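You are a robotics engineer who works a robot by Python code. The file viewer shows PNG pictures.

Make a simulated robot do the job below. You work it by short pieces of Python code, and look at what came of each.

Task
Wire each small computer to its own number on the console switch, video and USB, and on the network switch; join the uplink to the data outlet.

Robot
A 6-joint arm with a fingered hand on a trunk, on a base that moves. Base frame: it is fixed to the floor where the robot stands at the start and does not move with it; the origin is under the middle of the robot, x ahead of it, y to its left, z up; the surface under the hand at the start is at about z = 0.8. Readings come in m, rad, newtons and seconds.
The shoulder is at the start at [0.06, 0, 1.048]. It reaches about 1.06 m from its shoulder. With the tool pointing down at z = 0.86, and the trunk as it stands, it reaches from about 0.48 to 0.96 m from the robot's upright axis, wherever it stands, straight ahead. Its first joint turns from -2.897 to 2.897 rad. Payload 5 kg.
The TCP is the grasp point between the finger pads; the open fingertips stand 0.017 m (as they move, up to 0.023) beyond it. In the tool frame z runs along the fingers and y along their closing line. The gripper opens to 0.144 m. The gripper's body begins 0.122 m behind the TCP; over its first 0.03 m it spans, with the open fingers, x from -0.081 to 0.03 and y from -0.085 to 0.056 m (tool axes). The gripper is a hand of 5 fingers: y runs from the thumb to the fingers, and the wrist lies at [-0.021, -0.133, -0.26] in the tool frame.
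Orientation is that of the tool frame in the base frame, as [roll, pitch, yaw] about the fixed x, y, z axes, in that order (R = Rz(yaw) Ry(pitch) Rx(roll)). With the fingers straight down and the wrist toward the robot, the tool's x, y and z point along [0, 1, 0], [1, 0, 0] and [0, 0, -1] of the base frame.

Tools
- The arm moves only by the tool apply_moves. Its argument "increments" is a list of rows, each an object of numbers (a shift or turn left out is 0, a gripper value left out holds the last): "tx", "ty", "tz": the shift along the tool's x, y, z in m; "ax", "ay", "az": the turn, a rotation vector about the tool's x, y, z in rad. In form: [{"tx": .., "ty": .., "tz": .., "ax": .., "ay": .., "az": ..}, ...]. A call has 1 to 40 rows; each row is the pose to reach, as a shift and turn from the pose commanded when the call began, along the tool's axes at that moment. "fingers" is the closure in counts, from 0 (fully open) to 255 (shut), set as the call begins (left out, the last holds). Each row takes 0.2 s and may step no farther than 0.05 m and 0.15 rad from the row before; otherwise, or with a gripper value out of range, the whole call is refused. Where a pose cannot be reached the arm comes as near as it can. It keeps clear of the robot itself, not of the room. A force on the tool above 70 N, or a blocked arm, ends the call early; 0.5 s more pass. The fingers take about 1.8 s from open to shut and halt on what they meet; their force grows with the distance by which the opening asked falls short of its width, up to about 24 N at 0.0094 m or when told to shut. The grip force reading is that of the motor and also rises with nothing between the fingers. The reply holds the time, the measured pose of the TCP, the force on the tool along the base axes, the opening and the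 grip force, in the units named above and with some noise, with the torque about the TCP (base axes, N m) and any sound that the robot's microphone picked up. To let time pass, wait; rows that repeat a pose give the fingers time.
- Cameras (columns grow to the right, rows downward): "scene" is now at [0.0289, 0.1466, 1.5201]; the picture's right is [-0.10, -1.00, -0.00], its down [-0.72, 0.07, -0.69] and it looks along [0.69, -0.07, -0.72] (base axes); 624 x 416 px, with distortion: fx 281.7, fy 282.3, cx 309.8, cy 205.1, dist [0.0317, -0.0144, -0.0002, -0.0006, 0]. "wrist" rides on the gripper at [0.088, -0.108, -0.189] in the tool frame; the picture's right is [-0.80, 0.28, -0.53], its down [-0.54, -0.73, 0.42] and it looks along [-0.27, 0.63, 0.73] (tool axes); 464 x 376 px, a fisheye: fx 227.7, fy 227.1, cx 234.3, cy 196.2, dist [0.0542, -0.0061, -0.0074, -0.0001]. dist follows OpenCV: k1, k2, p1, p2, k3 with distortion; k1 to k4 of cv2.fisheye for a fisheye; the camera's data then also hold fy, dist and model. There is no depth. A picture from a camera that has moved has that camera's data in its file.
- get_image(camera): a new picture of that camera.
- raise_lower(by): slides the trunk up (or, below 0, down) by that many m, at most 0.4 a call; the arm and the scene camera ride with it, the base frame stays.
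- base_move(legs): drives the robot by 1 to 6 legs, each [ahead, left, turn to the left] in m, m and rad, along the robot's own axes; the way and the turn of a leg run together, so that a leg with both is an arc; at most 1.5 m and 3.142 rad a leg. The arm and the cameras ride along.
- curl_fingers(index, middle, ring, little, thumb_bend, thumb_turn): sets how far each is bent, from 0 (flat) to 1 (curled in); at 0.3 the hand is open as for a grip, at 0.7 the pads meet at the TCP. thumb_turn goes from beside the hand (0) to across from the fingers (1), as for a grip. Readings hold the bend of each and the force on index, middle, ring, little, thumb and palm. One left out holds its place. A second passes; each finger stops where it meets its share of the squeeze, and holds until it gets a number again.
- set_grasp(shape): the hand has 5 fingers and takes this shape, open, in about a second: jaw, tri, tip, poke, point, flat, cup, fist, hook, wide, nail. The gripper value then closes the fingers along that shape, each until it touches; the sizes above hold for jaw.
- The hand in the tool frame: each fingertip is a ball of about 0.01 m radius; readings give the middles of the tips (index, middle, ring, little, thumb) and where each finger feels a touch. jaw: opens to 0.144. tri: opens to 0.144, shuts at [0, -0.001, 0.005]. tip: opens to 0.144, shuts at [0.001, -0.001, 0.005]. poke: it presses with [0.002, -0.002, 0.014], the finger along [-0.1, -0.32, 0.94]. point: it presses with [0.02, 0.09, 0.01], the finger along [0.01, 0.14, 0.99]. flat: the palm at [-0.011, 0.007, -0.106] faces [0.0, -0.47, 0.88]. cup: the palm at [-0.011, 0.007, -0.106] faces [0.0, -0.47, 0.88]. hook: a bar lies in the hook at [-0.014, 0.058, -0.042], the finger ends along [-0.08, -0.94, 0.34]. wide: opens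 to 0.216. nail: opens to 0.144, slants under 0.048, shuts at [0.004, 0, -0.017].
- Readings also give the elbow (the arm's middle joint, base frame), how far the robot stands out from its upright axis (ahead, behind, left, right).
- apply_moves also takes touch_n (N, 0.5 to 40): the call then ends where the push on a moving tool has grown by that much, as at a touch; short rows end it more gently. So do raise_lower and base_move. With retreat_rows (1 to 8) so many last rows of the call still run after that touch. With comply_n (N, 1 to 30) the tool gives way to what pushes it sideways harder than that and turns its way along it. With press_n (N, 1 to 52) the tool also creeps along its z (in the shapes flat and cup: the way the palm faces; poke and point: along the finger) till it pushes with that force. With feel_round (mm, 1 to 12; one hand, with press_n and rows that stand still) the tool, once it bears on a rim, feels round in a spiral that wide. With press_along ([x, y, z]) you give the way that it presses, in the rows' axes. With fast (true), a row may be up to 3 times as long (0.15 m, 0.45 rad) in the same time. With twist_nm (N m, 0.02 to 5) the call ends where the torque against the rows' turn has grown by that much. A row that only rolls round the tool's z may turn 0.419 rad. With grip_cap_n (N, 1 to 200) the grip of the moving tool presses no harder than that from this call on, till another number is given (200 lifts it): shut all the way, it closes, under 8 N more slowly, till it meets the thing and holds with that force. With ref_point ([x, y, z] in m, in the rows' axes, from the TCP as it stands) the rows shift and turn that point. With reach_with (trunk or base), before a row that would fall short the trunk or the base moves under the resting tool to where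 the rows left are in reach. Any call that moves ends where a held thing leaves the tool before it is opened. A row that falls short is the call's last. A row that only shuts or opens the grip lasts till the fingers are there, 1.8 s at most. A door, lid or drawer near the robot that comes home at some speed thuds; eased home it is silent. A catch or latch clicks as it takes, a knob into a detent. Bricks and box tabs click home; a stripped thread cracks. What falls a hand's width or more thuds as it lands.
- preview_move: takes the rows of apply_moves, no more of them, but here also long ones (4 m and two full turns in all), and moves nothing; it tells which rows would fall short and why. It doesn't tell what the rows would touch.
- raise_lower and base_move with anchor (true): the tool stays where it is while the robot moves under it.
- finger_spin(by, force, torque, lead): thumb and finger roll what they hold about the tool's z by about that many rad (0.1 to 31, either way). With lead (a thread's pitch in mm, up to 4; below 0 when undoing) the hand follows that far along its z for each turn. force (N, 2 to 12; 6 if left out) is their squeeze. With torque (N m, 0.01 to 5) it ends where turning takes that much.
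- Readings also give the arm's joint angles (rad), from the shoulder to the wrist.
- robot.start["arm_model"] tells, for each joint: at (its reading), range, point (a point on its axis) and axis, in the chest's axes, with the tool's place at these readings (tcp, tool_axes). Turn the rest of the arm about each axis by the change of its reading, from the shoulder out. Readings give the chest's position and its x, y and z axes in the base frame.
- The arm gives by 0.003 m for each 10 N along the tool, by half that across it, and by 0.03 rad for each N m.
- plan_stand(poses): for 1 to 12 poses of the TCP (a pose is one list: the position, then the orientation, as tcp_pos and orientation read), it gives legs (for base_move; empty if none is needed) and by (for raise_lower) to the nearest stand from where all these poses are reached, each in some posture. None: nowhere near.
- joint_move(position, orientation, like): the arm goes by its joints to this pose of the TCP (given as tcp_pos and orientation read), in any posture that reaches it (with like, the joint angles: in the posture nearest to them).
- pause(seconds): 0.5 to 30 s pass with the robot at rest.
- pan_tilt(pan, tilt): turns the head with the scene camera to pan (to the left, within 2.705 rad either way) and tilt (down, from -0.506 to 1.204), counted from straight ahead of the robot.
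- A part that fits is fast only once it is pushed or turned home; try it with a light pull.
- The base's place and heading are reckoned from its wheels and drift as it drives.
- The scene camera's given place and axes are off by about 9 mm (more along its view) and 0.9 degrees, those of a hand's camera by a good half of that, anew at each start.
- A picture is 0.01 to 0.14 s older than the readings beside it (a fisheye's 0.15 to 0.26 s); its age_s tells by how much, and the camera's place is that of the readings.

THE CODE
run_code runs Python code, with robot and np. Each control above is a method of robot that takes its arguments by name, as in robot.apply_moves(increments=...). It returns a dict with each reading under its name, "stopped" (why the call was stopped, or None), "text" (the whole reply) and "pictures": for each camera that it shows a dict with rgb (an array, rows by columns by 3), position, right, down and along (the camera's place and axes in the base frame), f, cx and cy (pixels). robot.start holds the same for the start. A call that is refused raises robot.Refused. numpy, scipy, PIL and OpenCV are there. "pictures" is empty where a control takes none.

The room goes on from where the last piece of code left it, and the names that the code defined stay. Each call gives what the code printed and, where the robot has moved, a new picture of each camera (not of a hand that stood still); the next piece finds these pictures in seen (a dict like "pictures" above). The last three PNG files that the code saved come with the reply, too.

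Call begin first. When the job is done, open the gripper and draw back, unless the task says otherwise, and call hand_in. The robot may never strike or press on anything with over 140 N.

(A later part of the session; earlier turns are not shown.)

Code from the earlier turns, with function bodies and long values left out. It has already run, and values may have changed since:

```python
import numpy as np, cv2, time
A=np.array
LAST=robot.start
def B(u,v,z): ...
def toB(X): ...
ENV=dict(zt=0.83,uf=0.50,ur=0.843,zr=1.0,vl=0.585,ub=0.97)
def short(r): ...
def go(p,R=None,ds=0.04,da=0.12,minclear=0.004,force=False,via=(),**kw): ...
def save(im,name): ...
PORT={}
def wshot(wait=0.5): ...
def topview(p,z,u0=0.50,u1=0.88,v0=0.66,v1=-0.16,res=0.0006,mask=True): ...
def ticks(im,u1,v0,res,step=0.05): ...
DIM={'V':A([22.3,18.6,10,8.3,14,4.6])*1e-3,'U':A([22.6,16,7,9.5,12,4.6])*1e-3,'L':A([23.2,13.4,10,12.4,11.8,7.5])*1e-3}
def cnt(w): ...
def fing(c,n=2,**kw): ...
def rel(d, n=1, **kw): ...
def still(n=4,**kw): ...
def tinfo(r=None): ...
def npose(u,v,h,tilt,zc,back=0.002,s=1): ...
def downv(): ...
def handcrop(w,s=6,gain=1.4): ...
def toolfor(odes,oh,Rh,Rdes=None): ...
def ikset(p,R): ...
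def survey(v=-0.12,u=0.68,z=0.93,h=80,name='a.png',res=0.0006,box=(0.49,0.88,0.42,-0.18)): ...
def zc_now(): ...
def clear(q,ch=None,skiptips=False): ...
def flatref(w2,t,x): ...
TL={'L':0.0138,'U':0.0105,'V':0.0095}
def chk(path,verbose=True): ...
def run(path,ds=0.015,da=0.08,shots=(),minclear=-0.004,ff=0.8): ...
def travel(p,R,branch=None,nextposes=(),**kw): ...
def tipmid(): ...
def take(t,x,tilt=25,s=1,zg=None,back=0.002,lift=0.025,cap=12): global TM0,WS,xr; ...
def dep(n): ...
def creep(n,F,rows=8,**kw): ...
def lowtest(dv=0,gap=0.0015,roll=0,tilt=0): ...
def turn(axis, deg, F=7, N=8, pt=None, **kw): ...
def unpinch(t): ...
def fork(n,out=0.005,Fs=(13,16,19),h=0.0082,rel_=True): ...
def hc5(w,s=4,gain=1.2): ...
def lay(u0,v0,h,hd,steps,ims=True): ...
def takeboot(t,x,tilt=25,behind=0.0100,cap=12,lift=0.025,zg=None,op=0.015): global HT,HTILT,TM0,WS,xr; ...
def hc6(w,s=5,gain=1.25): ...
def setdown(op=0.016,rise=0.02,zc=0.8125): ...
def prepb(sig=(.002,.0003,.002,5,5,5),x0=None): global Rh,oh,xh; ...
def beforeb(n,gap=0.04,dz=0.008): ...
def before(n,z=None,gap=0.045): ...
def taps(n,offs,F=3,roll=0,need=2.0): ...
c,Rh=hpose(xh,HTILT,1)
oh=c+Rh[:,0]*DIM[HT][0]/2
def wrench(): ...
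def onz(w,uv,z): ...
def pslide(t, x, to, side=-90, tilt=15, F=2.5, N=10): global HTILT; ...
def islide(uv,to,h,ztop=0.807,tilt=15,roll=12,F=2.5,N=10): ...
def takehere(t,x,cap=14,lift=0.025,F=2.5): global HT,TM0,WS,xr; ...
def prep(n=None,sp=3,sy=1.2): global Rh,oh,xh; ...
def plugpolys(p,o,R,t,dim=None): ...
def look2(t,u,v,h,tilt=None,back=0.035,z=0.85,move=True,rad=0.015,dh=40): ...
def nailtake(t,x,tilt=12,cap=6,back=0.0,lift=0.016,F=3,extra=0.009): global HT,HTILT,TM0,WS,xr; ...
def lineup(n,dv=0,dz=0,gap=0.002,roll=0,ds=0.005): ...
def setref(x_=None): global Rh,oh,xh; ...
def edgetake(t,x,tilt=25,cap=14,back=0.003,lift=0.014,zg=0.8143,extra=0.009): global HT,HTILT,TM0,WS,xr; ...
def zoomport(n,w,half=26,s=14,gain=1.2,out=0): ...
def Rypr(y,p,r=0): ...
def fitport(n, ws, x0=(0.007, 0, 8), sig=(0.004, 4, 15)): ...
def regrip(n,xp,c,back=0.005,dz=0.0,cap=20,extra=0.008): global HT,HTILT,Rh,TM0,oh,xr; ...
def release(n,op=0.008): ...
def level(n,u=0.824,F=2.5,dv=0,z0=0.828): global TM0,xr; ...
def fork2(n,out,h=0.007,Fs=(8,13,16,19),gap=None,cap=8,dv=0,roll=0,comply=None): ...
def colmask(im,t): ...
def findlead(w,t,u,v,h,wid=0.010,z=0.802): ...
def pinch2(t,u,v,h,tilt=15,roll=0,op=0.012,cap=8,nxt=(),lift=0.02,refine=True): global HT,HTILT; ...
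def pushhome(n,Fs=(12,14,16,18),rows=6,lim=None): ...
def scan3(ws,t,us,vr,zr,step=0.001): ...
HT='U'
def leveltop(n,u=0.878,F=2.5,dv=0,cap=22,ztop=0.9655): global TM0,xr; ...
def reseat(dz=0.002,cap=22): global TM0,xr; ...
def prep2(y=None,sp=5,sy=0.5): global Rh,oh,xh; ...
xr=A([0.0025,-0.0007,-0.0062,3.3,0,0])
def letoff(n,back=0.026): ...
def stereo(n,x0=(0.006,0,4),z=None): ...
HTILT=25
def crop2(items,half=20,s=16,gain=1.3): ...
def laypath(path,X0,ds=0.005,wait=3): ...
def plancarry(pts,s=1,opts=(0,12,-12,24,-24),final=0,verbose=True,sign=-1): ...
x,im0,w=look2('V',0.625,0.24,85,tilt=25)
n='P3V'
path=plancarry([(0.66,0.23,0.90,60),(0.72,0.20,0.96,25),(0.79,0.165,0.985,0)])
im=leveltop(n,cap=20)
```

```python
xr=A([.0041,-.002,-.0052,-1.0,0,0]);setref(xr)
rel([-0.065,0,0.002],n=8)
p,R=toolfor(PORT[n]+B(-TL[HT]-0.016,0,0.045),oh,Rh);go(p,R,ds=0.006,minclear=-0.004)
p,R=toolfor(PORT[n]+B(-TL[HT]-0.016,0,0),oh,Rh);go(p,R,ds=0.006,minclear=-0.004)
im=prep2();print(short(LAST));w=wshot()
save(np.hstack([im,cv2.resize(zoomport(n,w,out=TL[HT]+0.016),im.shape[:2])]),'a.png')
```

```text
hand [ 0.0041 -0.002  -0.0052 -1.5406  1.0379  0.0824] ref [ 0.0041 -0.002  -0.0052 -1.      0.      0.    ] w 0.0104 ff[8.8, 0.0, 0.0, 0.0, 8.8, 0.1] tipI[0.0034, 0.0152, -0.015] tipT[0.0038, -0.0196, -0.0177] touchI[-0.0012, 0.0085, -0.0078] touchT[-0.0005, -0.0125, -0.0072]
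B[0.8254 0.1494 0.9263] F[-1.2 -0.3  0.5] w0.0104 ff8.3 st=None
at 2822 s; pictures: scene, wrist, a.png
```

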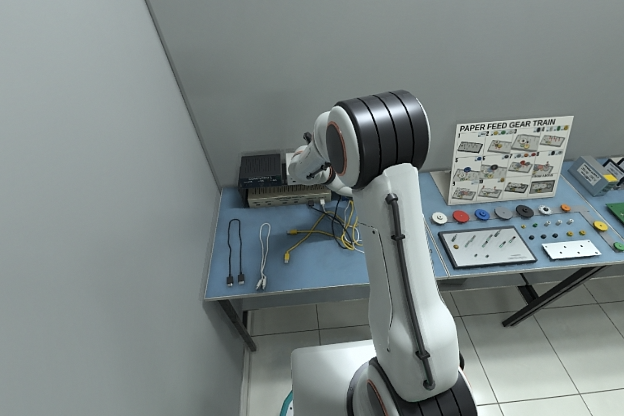

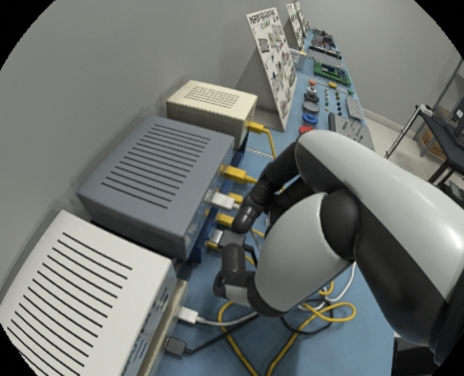

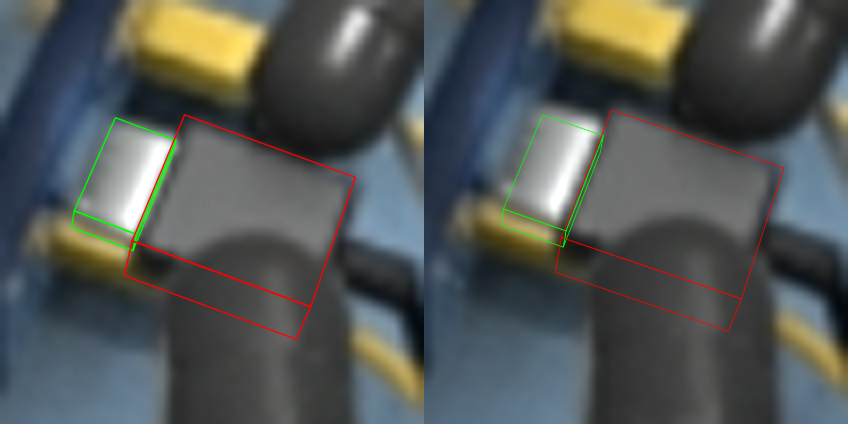

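```python
lineup(n,0,0,roll=-1);d,w,r=creep(n,3,rows=10);save(zoomport(n,w,out=TL[HT]-d[0]/1000,s=10),'a.png')
```

```text
align corr mm [ 2.3 -0.2  1.1]
creep 3 N depth [ 2.8 -0.3  0.1] F [-2.3 -0.9  0.2] ff[18.8, 0.0, 0.0, 0.1, 17.8, 0.1] tipI[0.0034, 0.0152, -0.015] tipT[0.0024, -0.0184, -0.0163] touchI[-0.0022, 0.0081, -0.0072] touchT[-0.0031, -0.012, -0.0061] []
at 2830 s; pictures: scene, wrist, a.png
```

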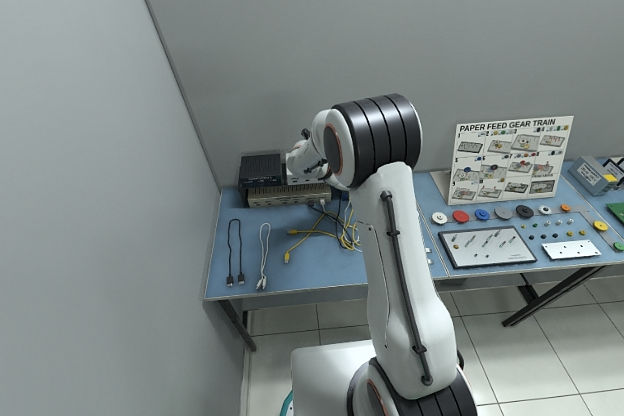

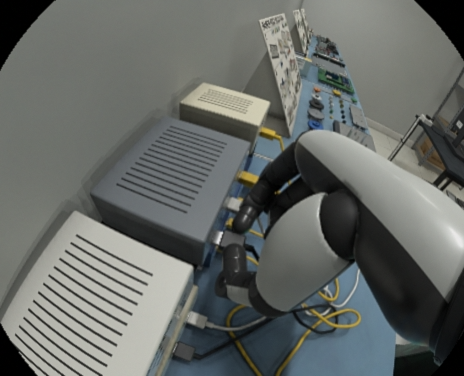

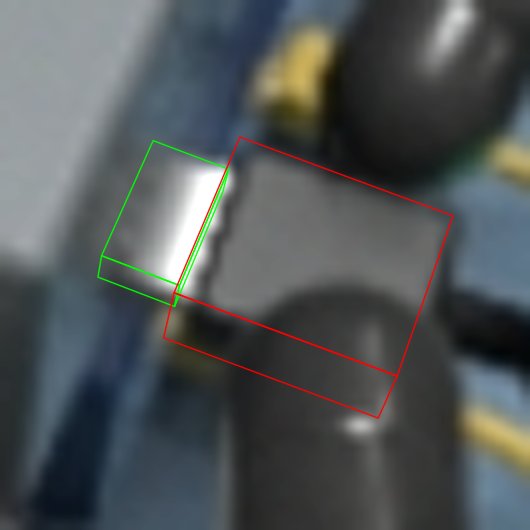

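```python
d,w1,r=turn(0,-2,5);d,w2,r=turn(0,3.5,6.5)
save(np.hstack([zoomport(n,w_,out=TL[HT]-d[0]/1000,s=10) for w_ in (w1,w2)]),'a.png');print(TL)
```

```text
turn 0 -2 depth [ 2.3 -0.2  0.3] F [-5.1  0.1 -0.3] ff[17.6, 0.1, 0.1, 0.1, 18.8, 0.0] tipI[0.0034, 0.0152, -0.015] tipT[0.0024, -0.0184, -0.0163] touchI[-0.0021, 0.0073, -0.0073] touchT[-0.0026, -0.0112, -0.0068] []
turn 0 3.5 depth [ 4.3 -0.8 -0.1] F [-6.7 -0.7  0.4] ff[18.5, 0.0, 0.0, 0.0, 18.5, 0.0] tipI[0.0034, 0.0152, -0.015] tipT[0.0024, -0.0184, -0.0163] touchI[-0.0011, 0.0087, -0.0064] touchT[-0.0036, -0.0113, -0.0068] []
{'L': 0.0138, 'U': 0.0105, 'V': 0.0095}
at 2835 s; pictures: scene, wrist, a.png
```

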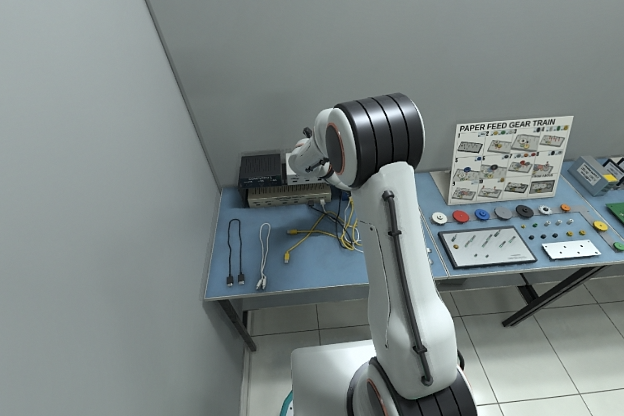

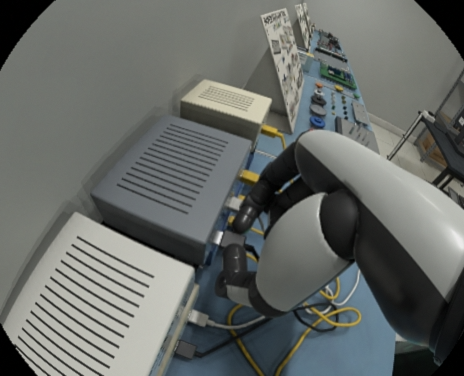

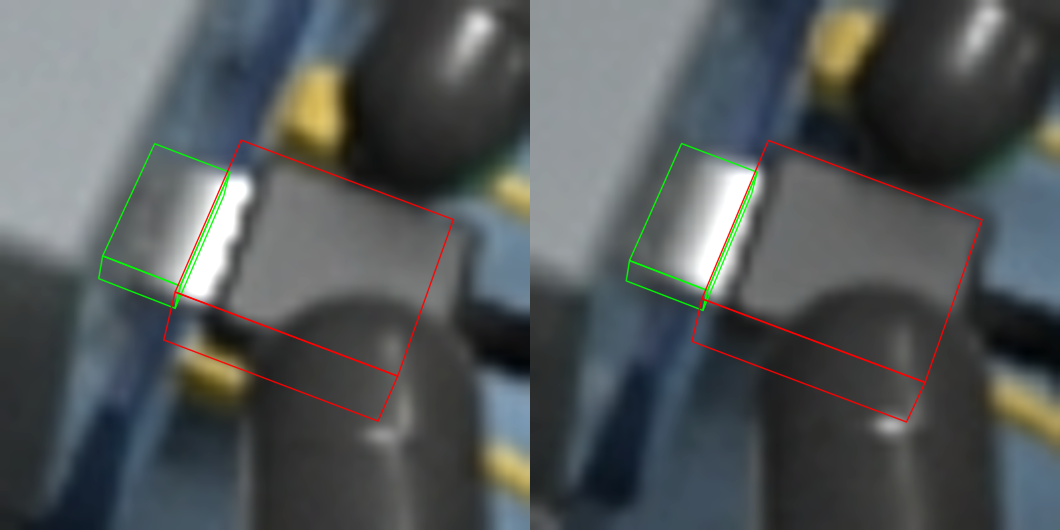

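```python
d,w1,r=turn(0,-1.5,8);xp,c,im=fitport(n,[w1],x0=(0.005,0,0))
save(np.hstack([zoomport(n,w1,out=TL[HT]-d[0]/1000,s=9)[:470,:470],im[:470,:470]]),'a.png')
```

```text
turn 0 -1.5 depth [ 4.7  0.  -0.4] F [-8.3  0.8  0. ] ff[18.0, 0.0, 0.0, 0.1, 19.5, 0.0] tipI[0.0034, 0.0152, -0.015] tipT[0.0037, -0.0195, -0.0164] touchI[-0.001, 0.0086, -0.0068] touchT[-0.0015, -0.0109, -0.0065] []
out 5.8 yaw 1.3 pitch 0.6 [0.1 0.7 1.2] centre [0.8456 0.1519 0.9315]
at 2838 s; pictures: scene, wrist, a.png
```

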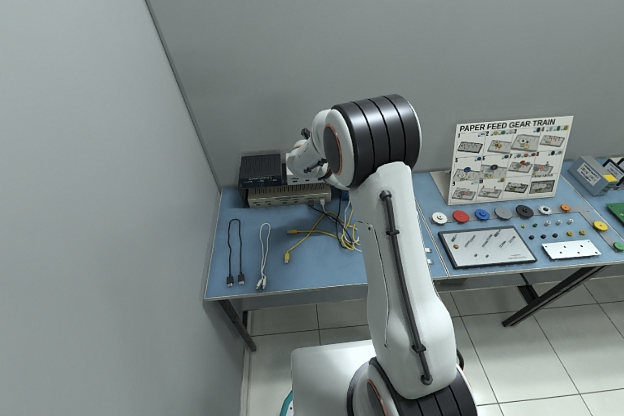

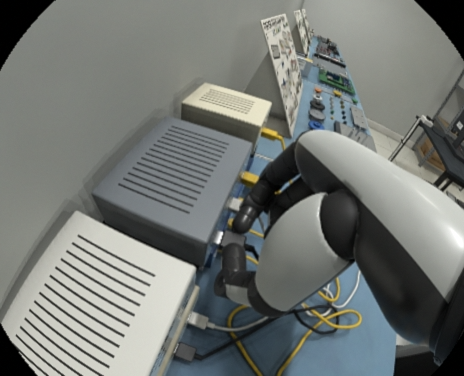

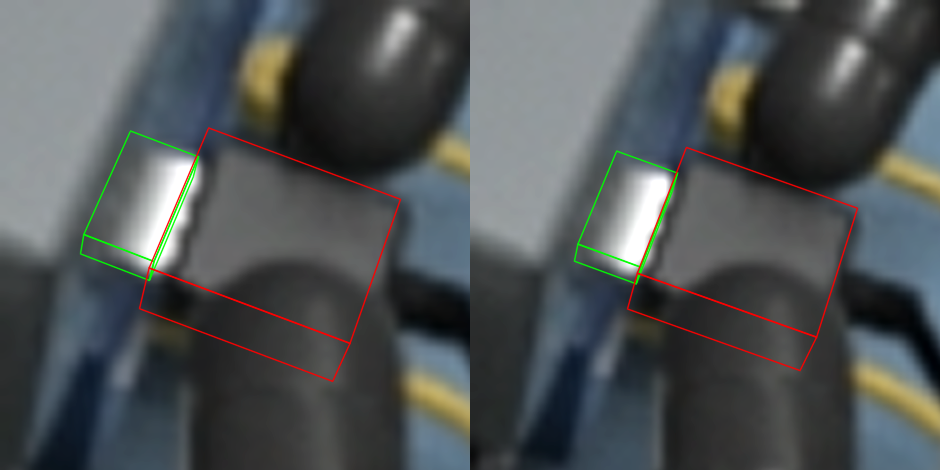

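```python
d,w1,r=turn(0,1.5,8,N=5);d,w2,r=turn(0,-1.5,8.5,N=5);xp,c,im=fitport(n,[w2],x0=(0.005,0,0))
save(np.hstack([zoomport(n,w1,out=TL[HT]-d[0]/1000,s=9)[:470,:470],im[:470,:470]]),'a.png')
```

```text
turn 0 1.5 depth [ 4.5  0.1 -0.8] F [-6.4 -0.3  0.4] ff[18.8, 0.0, 0.0, 0.1, 18.9, 0.0] tipI[0.0034, 0.0152, -0.015] tipT[0.0037, -0.0195, -0.0164] touchI[-0.0015, 0.0085, -0.0068] touchT[-0.0024, -0.0102, -0.0066] []
turn 0 -1.5 depth [ 5.3  0.3 -0.5] F [-8.8 -0.2  0.3] ff[18.6, 0.0, 0.0, 0.0, 19.1, 0.0] tipI[0.0034, 0.0152, -0.015] tipT[0.0037, -0.0195, -0.0164] touchI[-0.0008, 0.0094, -0.0065] touchT[-0.0024, -0.0113, -0.0057] []
out 5.5 yaw 0.5 pitch -0.0 [0.1 0.8 1.4] centre [0.8459 0.1522 0.9317]
at 2842 s; pictures: scene, wrist, a.png
```

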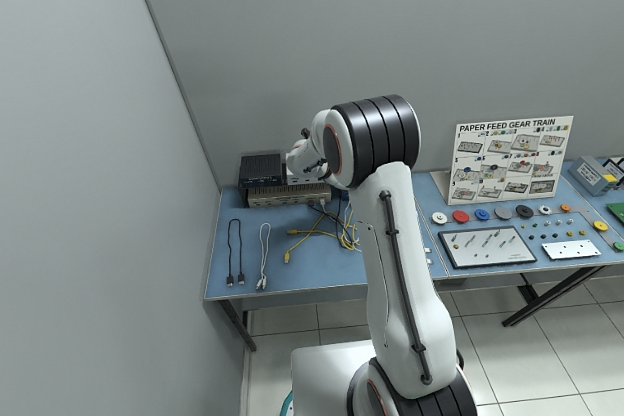

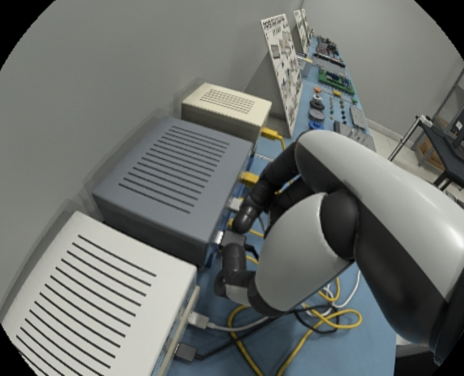

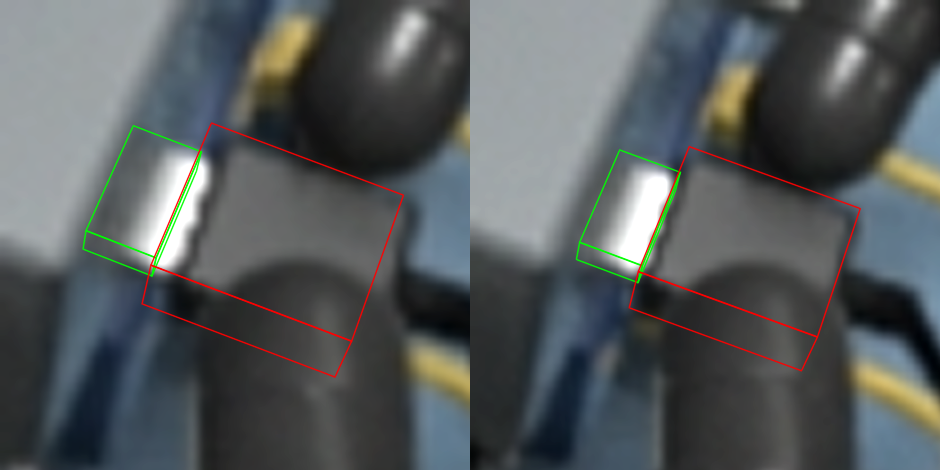

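```python
xp,c,im0=letoff(n,back=0.03);xp,c,im=stereo(n);save(np.hstack([im0,im]),'a.png')
```

```text
F [-2.1  1.7 -0.1]
B[0.845  0.1503 0.9282] F[-0.2 -0.9  0.1] w0.0185 ff0.0 st=None  ff[0.0, 0.0, 0.1, 0.0, 0.0, 0.0] tipI[0.0042, 0.0186, -0.0159] tipT[0.0035, -0.0212, -0.0174] touchINone touchTNone
out 7.2 yaw 2.3 pitch 4.4 [0.1 0.5 1. ] centre [0.8442 0.1516 0.9301]
out 6.2 yaw 0.6 pitch 2.3 [0.  0.1 0.3] centre [0.8452 0.1522 0.9309]
out 6.2 yaw 0.5 pitch 2.1 [0.1 0.1 0.3] centre [0.8451 0.1522 0.931 ]
at 2854 s; pictures: scene, wrist, a.png
```

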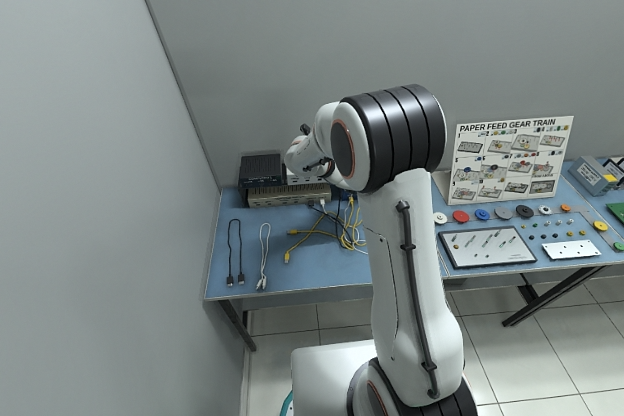

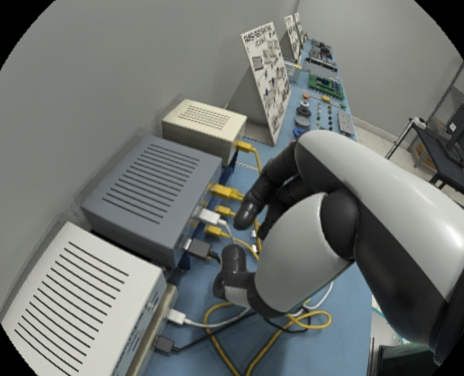

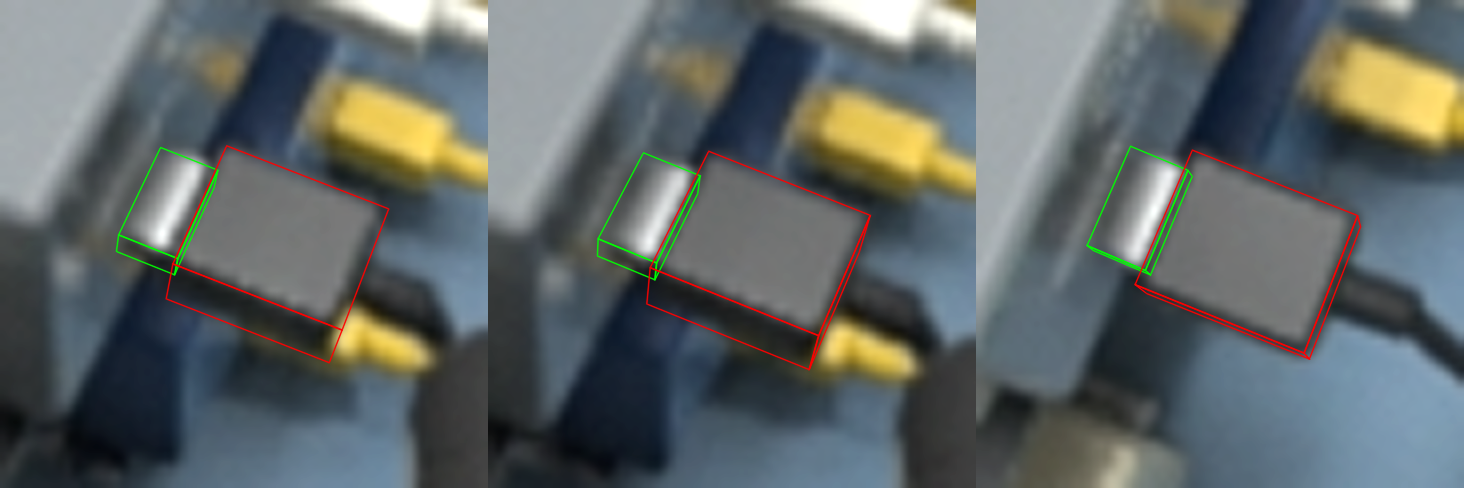

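```python
rel([-0.012,0,0],n=2);fing(cnt(0.014),n=3);got,im=fork2(n,xp[0],h=0.0056,dv=0.0008,roll=-2,Fs=(5,10,14,17,20),cap=10);print(got);save(im,'a.png')
```

```text
boot B[0.8243 0.1509 0.9197] F[0.2 0.4 0. ] w0.0000 ff9.8 st=None  ff[8.2, 0.0, 0.2, 0.1, 7.9, 0.0] tipI[0.0059, 0.0076, -0.0144] tipT[0.0027, -0.0129, -0.0175] touchI[0.0041, 0.0022, -0.0076] touchT[0.0035, -0.0046, -0.0073]
5 ball-rear -18.8 dz 5.0 [-4.  -0.2  0.2] ff[9.6, 0.2, 0.1, 0.1, 8.3, 0.0] tipI[0.0059, 0.0076, -0.0144] tipT[0.0025, -0.0129, -0.0181] touchI[0.003, 0.0026, -0.0073] touchT[0.0032, -0.0057, -0.0071] []
10 ball-rear -18.0 dz 4.8 [-7.9 -0.5  0.1] ff[15.0, 0.0, 0.0, 0.0, 9.2, 0.0] tipI[0.0059, 0.0076, -0.0144] tipT[0.0025, -0.0129, -0.0181] touchI[0.0051, 0.0037, -0.0079] touchT[0.0019, -0.0047, -0.0081] []
14 ball-rear -16.3 dz 4.5 [-12.1  -1.1   0.2] ff[19.5, 0.0, 0.0, 0.1, 9.6, 0.1] tipI[0.0049, 0.0078, -0.016] tipT[0.0025, -0.0129, -0.0181] touchI[0.0058, 0.0049, -0.0096] touchT[0.0027, -0.0053, -0.0088] []
17 ball-rear -13.1 dz 4.7 [-13.4  -1.4   0.7] ff[18.6, 0.0, 0.1, 0.0, 9.8, 0.1] tipI[0.0049, 0.0078, -0.016] tipT[0.0024, -0.0122, -0.0178] touchI[0.0058, 0.0043, -0.0088] touchT[0.002, -0.005, -0.0092] ['heard: snap']
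ball-rear -13.1 []
out 1.6 yaw -0.9 pitch 2.1 [0.1 0.5 0.9] centre [0.8497 0.1526 0.9312]
True
at 2875 s; pictures: scene, wrist, a.png
```

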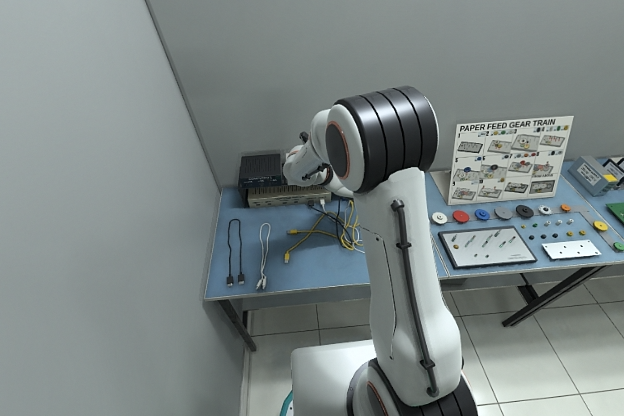

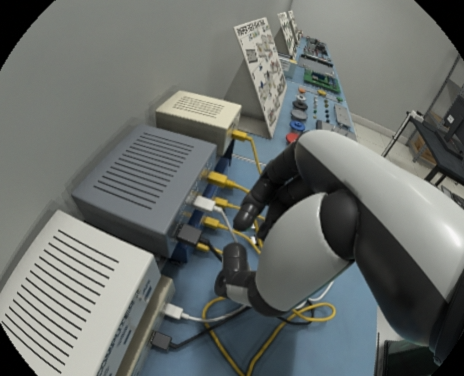

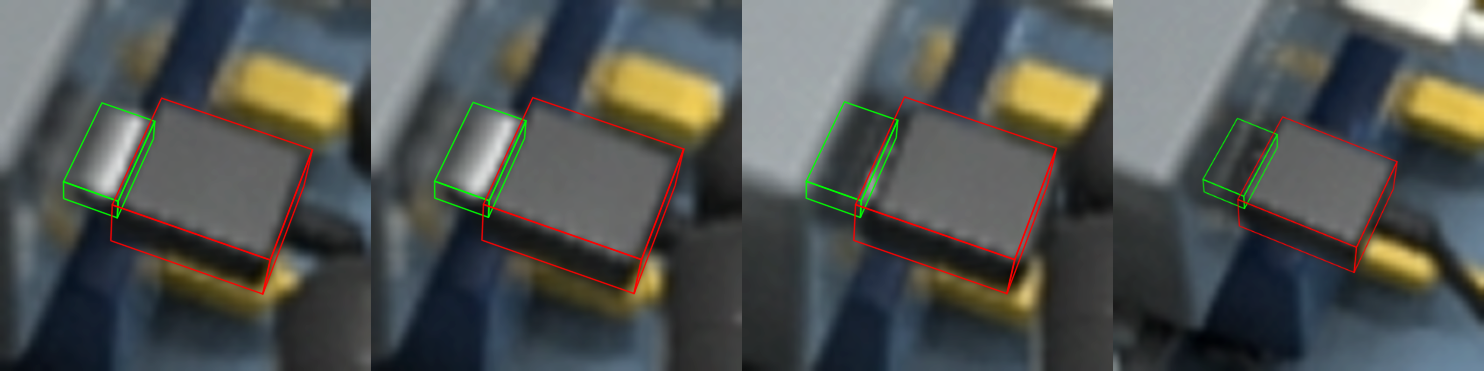

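```python
DONE=['NU','OUT','N3','P3L','N2','N1','K3U','P3U','K3V','P3V']
rel([-0.06,0,0.01],n=3)
w=survey(v=-0.10,u=0.66,z=0.95,h=60,box=(0.49,0.88,0.45,-0.18),res=0.0005);print(LAST['joint angles'])
```

```text
jmove B[ 0.6602 -0.0993  0.932 ] F[ 0.   0.2 -0.3] w0.0151 ff0.0 st=None  [0.726, 0.326, 0.0, 2.189, 1.468, 0.368, -1.648]
[0.73, 0.326, 0.0, 2.189, 1.459, 0.372, -1.644]
at 2882 s; pictures: scene, wrist, a.png
```

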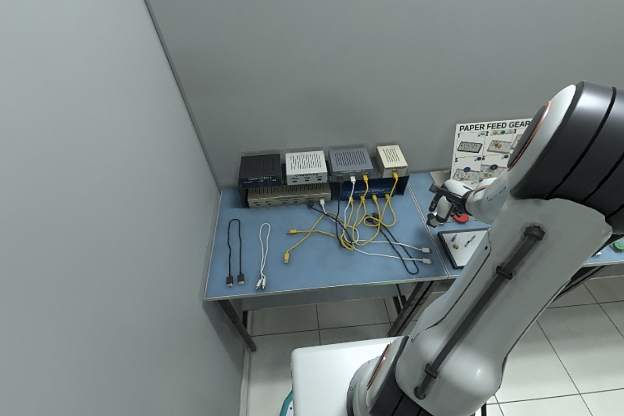

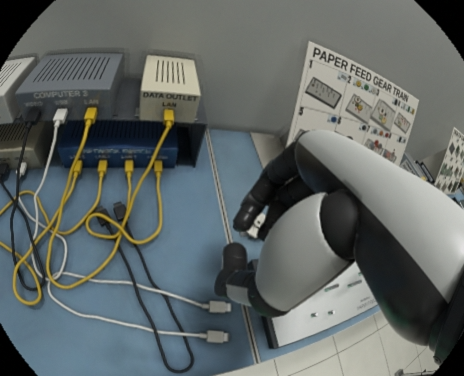

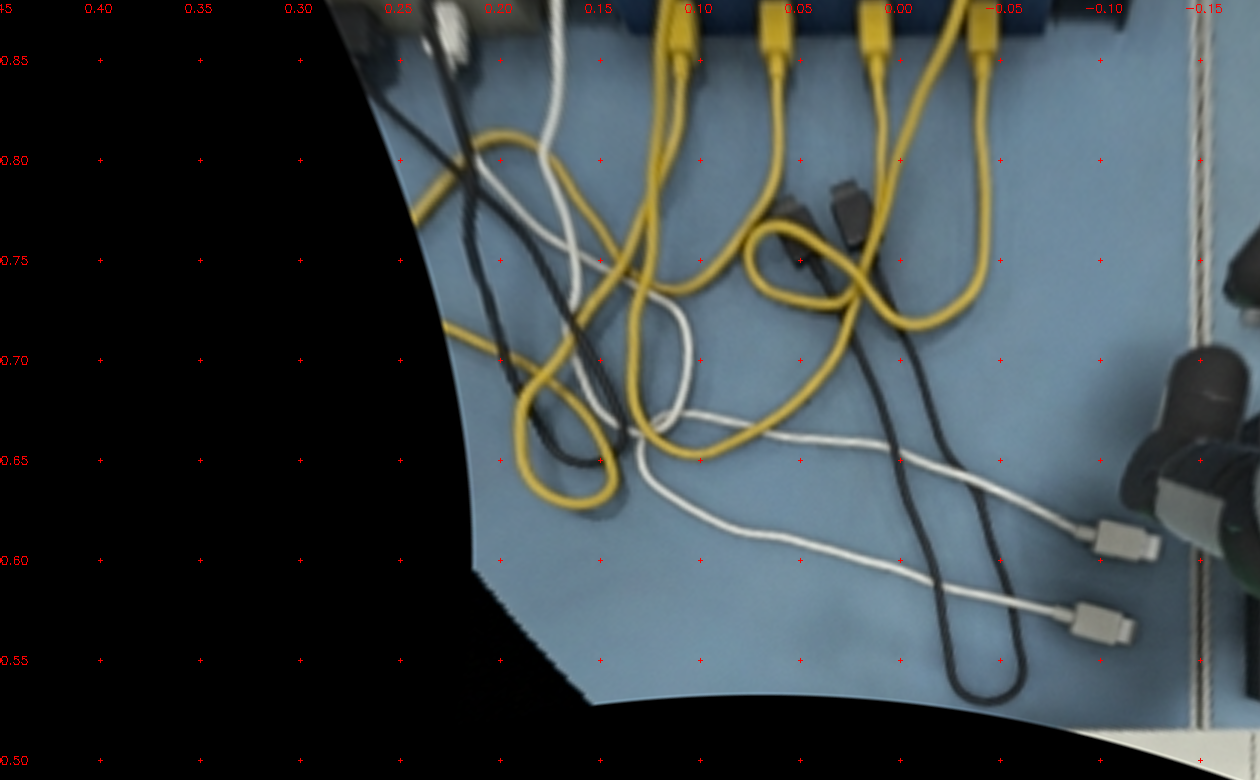

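```python
print(ENV)
for h in (-100,-60,-30,0):
    p,R=npose(0.61,-0.11,h,25,0.814);print(h,[(np.round(q,2).tolist(),clear(q,skiptips=True)) for q in ikset(p,R)])
for nn in ('K2U','P2U'):
    b=toB(PORT[nn]);p,R=npose(0.84,b[1],0,25,b[2]+0.003);print(nn,[(np.round(q,2).tolist(),clear(q,skiptips=True)) for q in ikset(p,R)])
```

```text
{'zt': 0.8003, 'uf': 0.51, 'ur': 0.8625, 'zr': 0.968, 'vl': 0.665, 'ub': 1.03}
-100 [([0.31, 1.02, 0.0, 1.45, -0.91, 1.62, 2.93], (0.03130377983277823, 'table', 1))]
-60 [([0.22, 0.82, 0.0, 1.89, 2.54, -1.14, 0.47], (0.031304832920963664, 'table', 1)), ([0.22, 0.82, 0.0, 1.89, -1.22, 1.14, 2.99], (0.031304905644525836, 'table', 1))]
-30 [([0.26, 0.7, 0.0, 2.19, 1.84, -0.86, 0.51], (0.031305808542927326, 'table', 1))]
0 [([0.46, 0.64, 0.0, 2.37, 0.91, -0.77, 0.74], (0.031307228498807314, 'table', 1)), ([0.46, 0.64, 0.0, 2.37, -2.63, 0.77, -2.8], (0.03130892342363225, 'table', 1))]
K2U [([-0.48, 0.99, 0.0, 1.47, 2.45, -1.13, 0.1], (0.01931577000220199, 'rack', 1)), ([-0.48, 0.99, 0.0, 1.47, -1.3, 1.13, 2.62], (0.019316175234535903, 'rack', 1))]
P2U [([-0.4, 0.73, 0.0, 1.62, 2.49, -1.16, -0.04], (0.019798253065361864, 'rack', 1)), ([-0.4, 0.73, 0.0, 1.62, -1.28, 1.16, 2.47], (0.019798269293567358, 'rack', 1))]
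at 2882 s; pictures: none, as the robot has not moved
```

```python
print([ (j['range']) for j in robot.start['arm_model']['joints']] if 'joints' in robot.start['arm_model'] else robot.start['arm_model'].keys())
for tl in (10,15,20,25,30,35):
    p,R=npose(0.61,-0.11,-99,tl,0.814);print(tl,[(np.round(q,2).tolist()) for q in ikset(p,R)])
for (u,v,z) in [(0.61,-0.11,1.0),(0.61,-0.11,1.2),(0.63,-0.09,1.35),(0.63,0.1,1.35),(0.62,0.24,1.33),(0.7,0.3,1.1)]:
    for h in (-100,-70,-40,0):
        p,R=npose(u,v,h,25,z);print((u,v,z),h,[(np.round(q,2).tolist()) for q in ikset(p,R)])
```

```text
dict_keys(['at', 'range', 'point', 'axis', 'slides', 'tcp', 'tool_axes'])
10 [[0.4, 0.98, 0.0, 1.44, -0.76, 1.61, 2.65]]
15 [[0.37, 0.99, 0.0, 1.45, -0.81, 1.6, 2.75]]
20 [[0.33, 1.0, 0.0, 1.46, -0.86, 1.6, 2.84]]
25 [[0.3, 1.01, 0.0, 1.46, -0.91, 1.61, 2.93]]
30 []
35 []
(0.61, -0.11, 1.0) -100 [[0.31, 0.68, 0.0, 1.51, -1.06, 1.96, 2.66]]
(0.61, -0.11, 1.0) -70 [[0.23, 0.48, 0.0, 1.84, -1.14, 1.56, 2.62]]
(0.61, -0.11, 1.0) -40 [[0.23, 0.27, 0.0, 2.16, 2.46, -1.14, 0.07], [0.23, 0.27, 0.0, 2.16, -1.3, 1.14, 2.59]]
(0.61, -0.11, 1.0) 0 [[0.46, 0.06, 0.0, 2.45, 1.63, -0.48, -0.25], [0.46, 0.06, 0.0, 2.45, -1.75, 0.48, 2.65]]
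(0.61, -0.11, 1.2) -100 [[0.31, 0.49, 0.0, 1.3, -2.54, -2.59, 1.05], [0.31, 0.49, 0.0, 1.3, -1.51, 2.59, 2.07]]
(0.61, -0.11, 1.2) -70 [[0.23, 0.24, 0.0, 1.65, -1.34, 2.04, 2.13]]
(0.61, -0.11, 1.2) -40 [[0.23, -0.02, 0.0, 1.96, 2.79, -1.53, -0.22], [0.23, -0.02, 0.0, 1.96, -1.25, 1.53, 2.02]]
(0.61, -0.11, 1.2) 0 [[0.46, -0.29, 0.0, 2.22, 2.65, -0.79, -1.23], [0.46, -0.29, 0.0, 2.22, -0.9, 0.79, 1.51]]
(0.63, -0.09, 1.35) -100 []
(0.63, -0.09, 1.35) -70 [[0.19, 0.27, 0.0, 1.24, -2.77, -2.61, 0.53], [0.19, 0.27, 0.0, 1.24, -1.78, 2.61, 1.52]]
(0.63, -0.09, 1.35) -40 [[0.18, -0.01, 0.0, 1.58, -1.39, 1.94, 1.62]]
(0.63, -0.09, 1.35) 0 [[0.38, -0.29, 0.0, 1.85, -0.88, 1.2, 1.18]]
(0.63, 0.1, 1.35) -100 []
(0.63, 0.1, 1.35) -70 []
(0.63, 0.1, 1.35) -40 [[-0.25, 0.01, 0.0, 1.55, -1.62, 2.4, 1.65]]
(0.63, 0.1, 1.35) 0 [[-0.19, -0.34, 0.0, 1.89, -1.23, 1.65, 1.5]]
(0.62, 0.24, 1.33) -100 []
(0.62, 0.24, 1.33) -70 []
(0.62, 0.24, 1.33) -40 [[-0.52, 0.14, 0.0, 1.45, -2.56, -2.75, 0.87], [-0.52, 0.14, 0.0, 1.45, -1.8, 2.75, 1.63]]
(0.62, 0.24, 1.33) 0 [[-0.57, -0.21, 0.0, 1.83, -1.39, 1.93, 1.69]]
(0.7, 0.3, 1.1) -100 []
(0.7, 0.3, 1.1) -70 [[-0.44, 0.75, 0.0, 1.13, -2.39, -2.58, 1.29], [-0.44, 0.75, 0.0, 1.13, -1.34, 2.58, 2.34]]
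(0.7, 0.3, 1.1) -40 [[-0.54, 0.53, 0.0, 1.49, -1.24, 2.07, 2.37]]
(0.7, 0.3, 1.1) 0 [[-0.58, 0.21, 0.0, 1.95, 2.73, -1.44, -0.02], [-0.58, 0.21, 0.0, 1.95, -1.24, 1.44, 2.3]]
at 2882 s; pictures: none, as the robot has not moved
```

```python
print(robot.start['arm_model']['range'])
HTILT=22
travel(*npose(0.61,-0.111,-99,22,0.86,back=0.035),branch=1,fingers=cnt(0.036),grip_cap_n=200,nextposes=[npose(0.61,-0.111,-99,22,0.814)])
x,im,w=look2('U',0.61,-0.111,-99,tilt=22,move=False);save(im,'a.png');print(LAST['joint angles'])
```

```text
[[-2.86234, 2.86234], [-1.46608, 2.05949], [0.0, 0.0], [0.03491, 2.56563], [-2.86234, 2.86234], [-2.86234, 2.86234], [-3.00197, 3.00197]]
jmove B[ 0.6164 -0.0797  0.9026] F[ 0.3  0.6 -0.6] w0.0333 ff0.1 st=None  [0.267, 0.784, 0.0, 1.543, -0.918, 1.782, 2.784]
plug [   0.6105   -0.1089 -100.9308] coarse [   0.61    -0.108 -103.   ] 0.92
[0.269, 0.89, 0.0, 1.527, -0.874, 1.674, 2.866]
at 2890 s; pictures: scene, wrist, a.png
```

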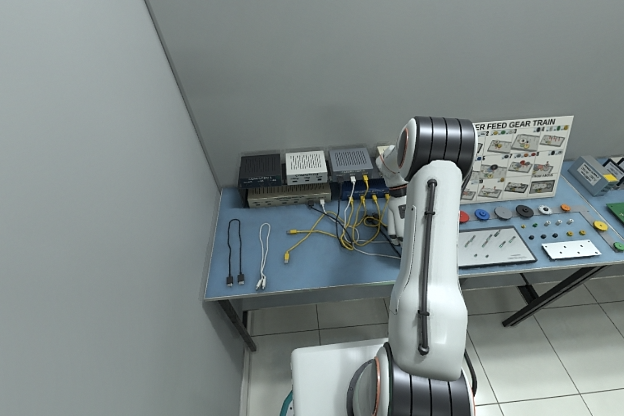

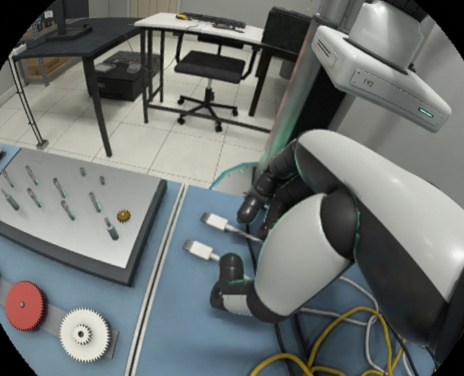

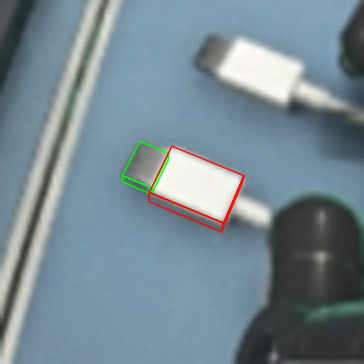

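```python
im=edgetake('U',x,tilt=22,back=0.004,zg=0.8143,cap=18,lift=0.02);save(im,'a.png');print(LAST['joint angles'])
```

```text
down zc 0.8152 ff[2.0, 0.0, 0.0, 0.0, 0.0, 0.0] tipI[0.0031, 0.0227, -0.0158] tipT[0.0029, -0.0238, -0.018] touchI[-0.0012, 0.0356, -0.0114] touchTNone
zc 0.8165
shut zc 0.8170 B[ 0.612  -0.1061  0.7999] F[-0.8  0.2 -0.3] w0.0062 ff17.8 st=None  ff[15.3, 0.0, 0.0, 0.0, 15.3, 0.0] tipI[0.006, 0.0122, -0.014] tipT[0.0031, -0.0182, -0.0171] touchI[-0.0005, 0.0057, -0.0057] touchT[-0.0025, -0.0101, -0.0063]
up B[ 0.6112 -0.1069  0.8206] F[-0.4 -0.4 -0.4] w0.0066 ff17.5 st=None  ff[16.7, 0.0, 0.0, 0.1, 16.4, 0.0] tipI[0.0043, 0.0138, -0.0148] tipT[0.0042, -0.0181, -0.0173] touchI[-0.0002, 0.0068, -0.0073] touchT[-0.0008, -0.0107, -0.0055]
flatref [ 0.0033 -0.0013 -0.0034  2.9065  0.3143 -0.0135]
[0.323, 0.958, 0.0, 1.464, -0.874, 1.656, 2.859]
at 2903 s; pictures: scene, wrist, a.png
```

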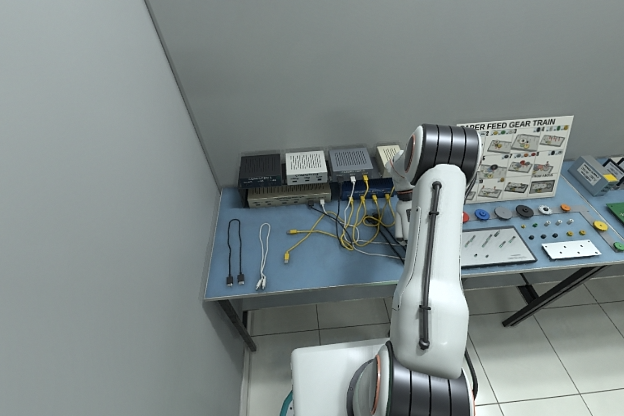

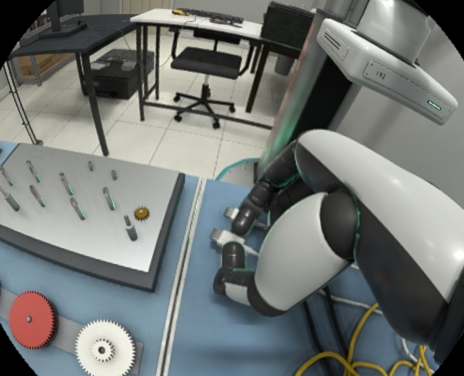

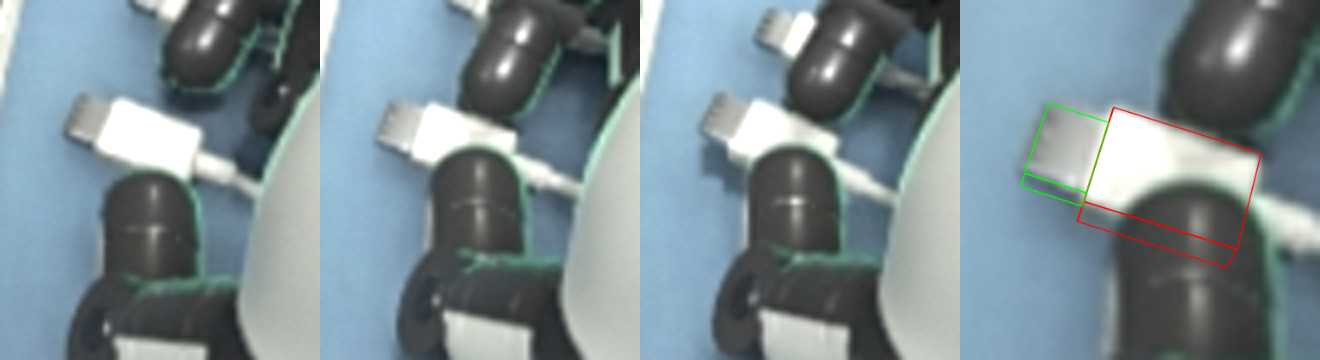

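```python
rel([0,0,0.8185-zc_now()],n=5);still(5,press_n=1.5,press_along=downv());print(zc_now())
fing(cnt(DIM['U'][1]+0.003),n=4,grip_cap_n=200);print(LAST['width'],tinfo())
rel([0,0,0.8143-zc_now()],n=3,touch_n=2.5);still(3);print('zc',zc_now(),tinfo(),LAST['mean force']);w1=wshot()
save(handcrop(w1,5),'a.png')
```

```text
0.817279372866948
0.0194 ff[0.3, 0.1, 0.0, 0.0, 0.0, 0.0] tipI[0.0039, 0.0204, -0.0149] tipT[0.0028, -0.0202, -0.0173] touchINone touchTNone
zc 0.8148885141451483 ff[0.6, 0.1, 0.1, 0.0, 0.0, 0.1] tipI[0.0035, 0.0203, -0.0162] tipT[0.0028, -0.0202, -0.0173] touchI[-0.001, 0.0354, -0.0111] touchTNone [-0.06, -0.07, 0.23]
at 2910 s; pictures: scene, wrist, a.png
```

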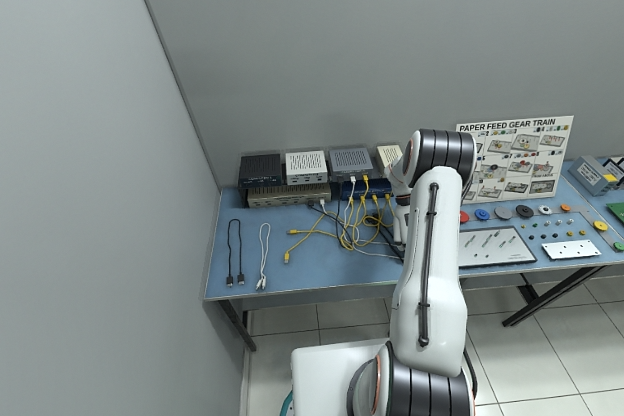

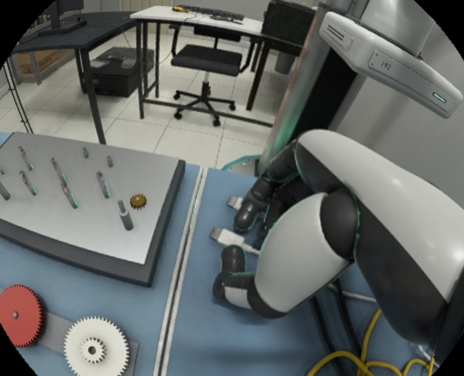

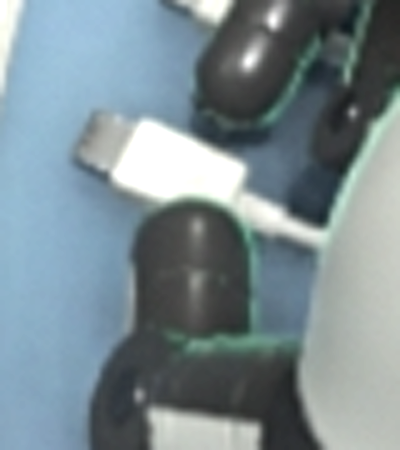

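```python
rel([0,0,-0.0005]);r=still(10,fingers=255,grip_cap_n=18);print('shut zc %.4f'%zc_now(),short(r),tinfo());w2=wshot();TM0=tipmid()
r=rel([0,0,0.02],n=5);r=still(3);print('up',short(r),tinfo());w3=wshot()
xr,im0=flatref(w2,'U',x);save(np.hstack([handcrop(w2,4),handcrop(w3,4),cv2.resize(im0,(360,360))]),'a.png')
path=plancarry([(0.612,-0.115,0.90,-99),(0.612,-0.115,1.0,-90),(0.612,-0.115,1.1,-75),(0.612,-0.11,1.2,-60),(0.615,-0.10,1.3,-45),(0.62,-0.08,1.38,-30)],sign=1);print(chk(path))
```

```text
shut zc 0.8149 B[ 0.6112 -0.1062  0.7978] F[ 0.3 -0.6  2.8] w0.0089 ff9.4 st=None  ff[10.3, 0.0, 0.1, 0.1, 9.7, 0.0] tipI[0.0048, 0.014, -0.0155] tipT[0.0034, -0.0169, -0.0181] touchI[-0.0011, 0.007, -0.008] touchT[-0.0022, -0.0095, -0.0063]
up B[ 0.6095 -0.1088  0.8183] F[-0.4 -0.  -0.2] w0.0081 ff8.2 st=None  ff[7.5, 0.1, 0.1, 0.0, 7.0, 0.0] tipI[0.0042, 0.0141, -0.0157] tipT[0.0031, -0.0171, -0.0174] touchI[-0.001, 0.0067, -0.008] touchT[-0.0015, -0.0092, -0.0063]
flatref [ 0.0051  0.0001 -0.0048 -1.3719  0.2584  0.115 ]
plan 0.28 [ 0.2  -0.09  0.    1.57 -1.34  1.89  1.41]
True [ 0.2  -0.09  0.    1.57 -1.34  1.89  1.41] (0.07505044853249579, 'table', 1) 0.1 every row is in reach

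True
at 2917 s; pictures: scene, wrist, a.png
```

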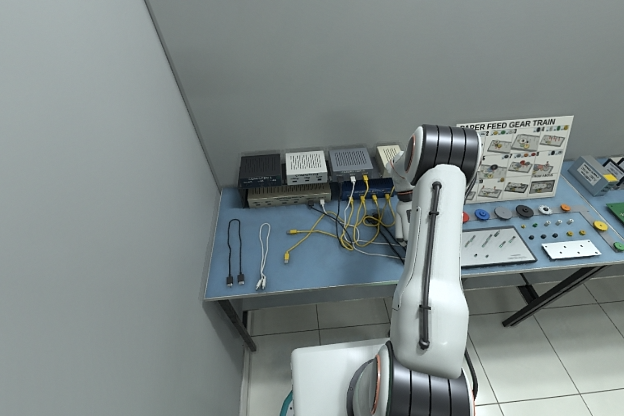

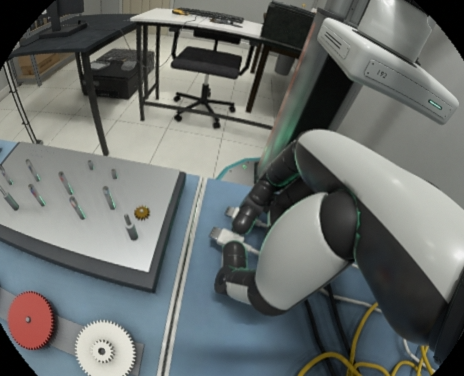

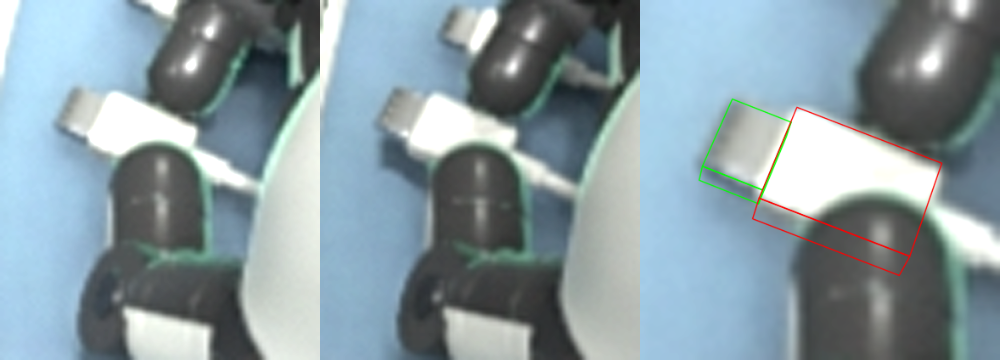

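```python
run(path[:3],ds=0.012,da=0.05,shots=(0,1,2))
```

```text
0 B[ 0.6108 -0.1165  0.8827] F[ 0.4 -0.8  0.4] w0.0081 ff8.9 st=None  7.6 []
1 B[ 0.6126 -0.1178  0.9826] F[ 0.  -0.1 -0.2] w0.0076 ff8.1 st=None  7.4 []
2 B[ 0.6132 -0.1197  1.0825] F[-0.2 -0.6 -0.3] w0.0077 ff7.8 st=None  7.6 []
at 2926 s; pictures: scene, wrist, a.png
```

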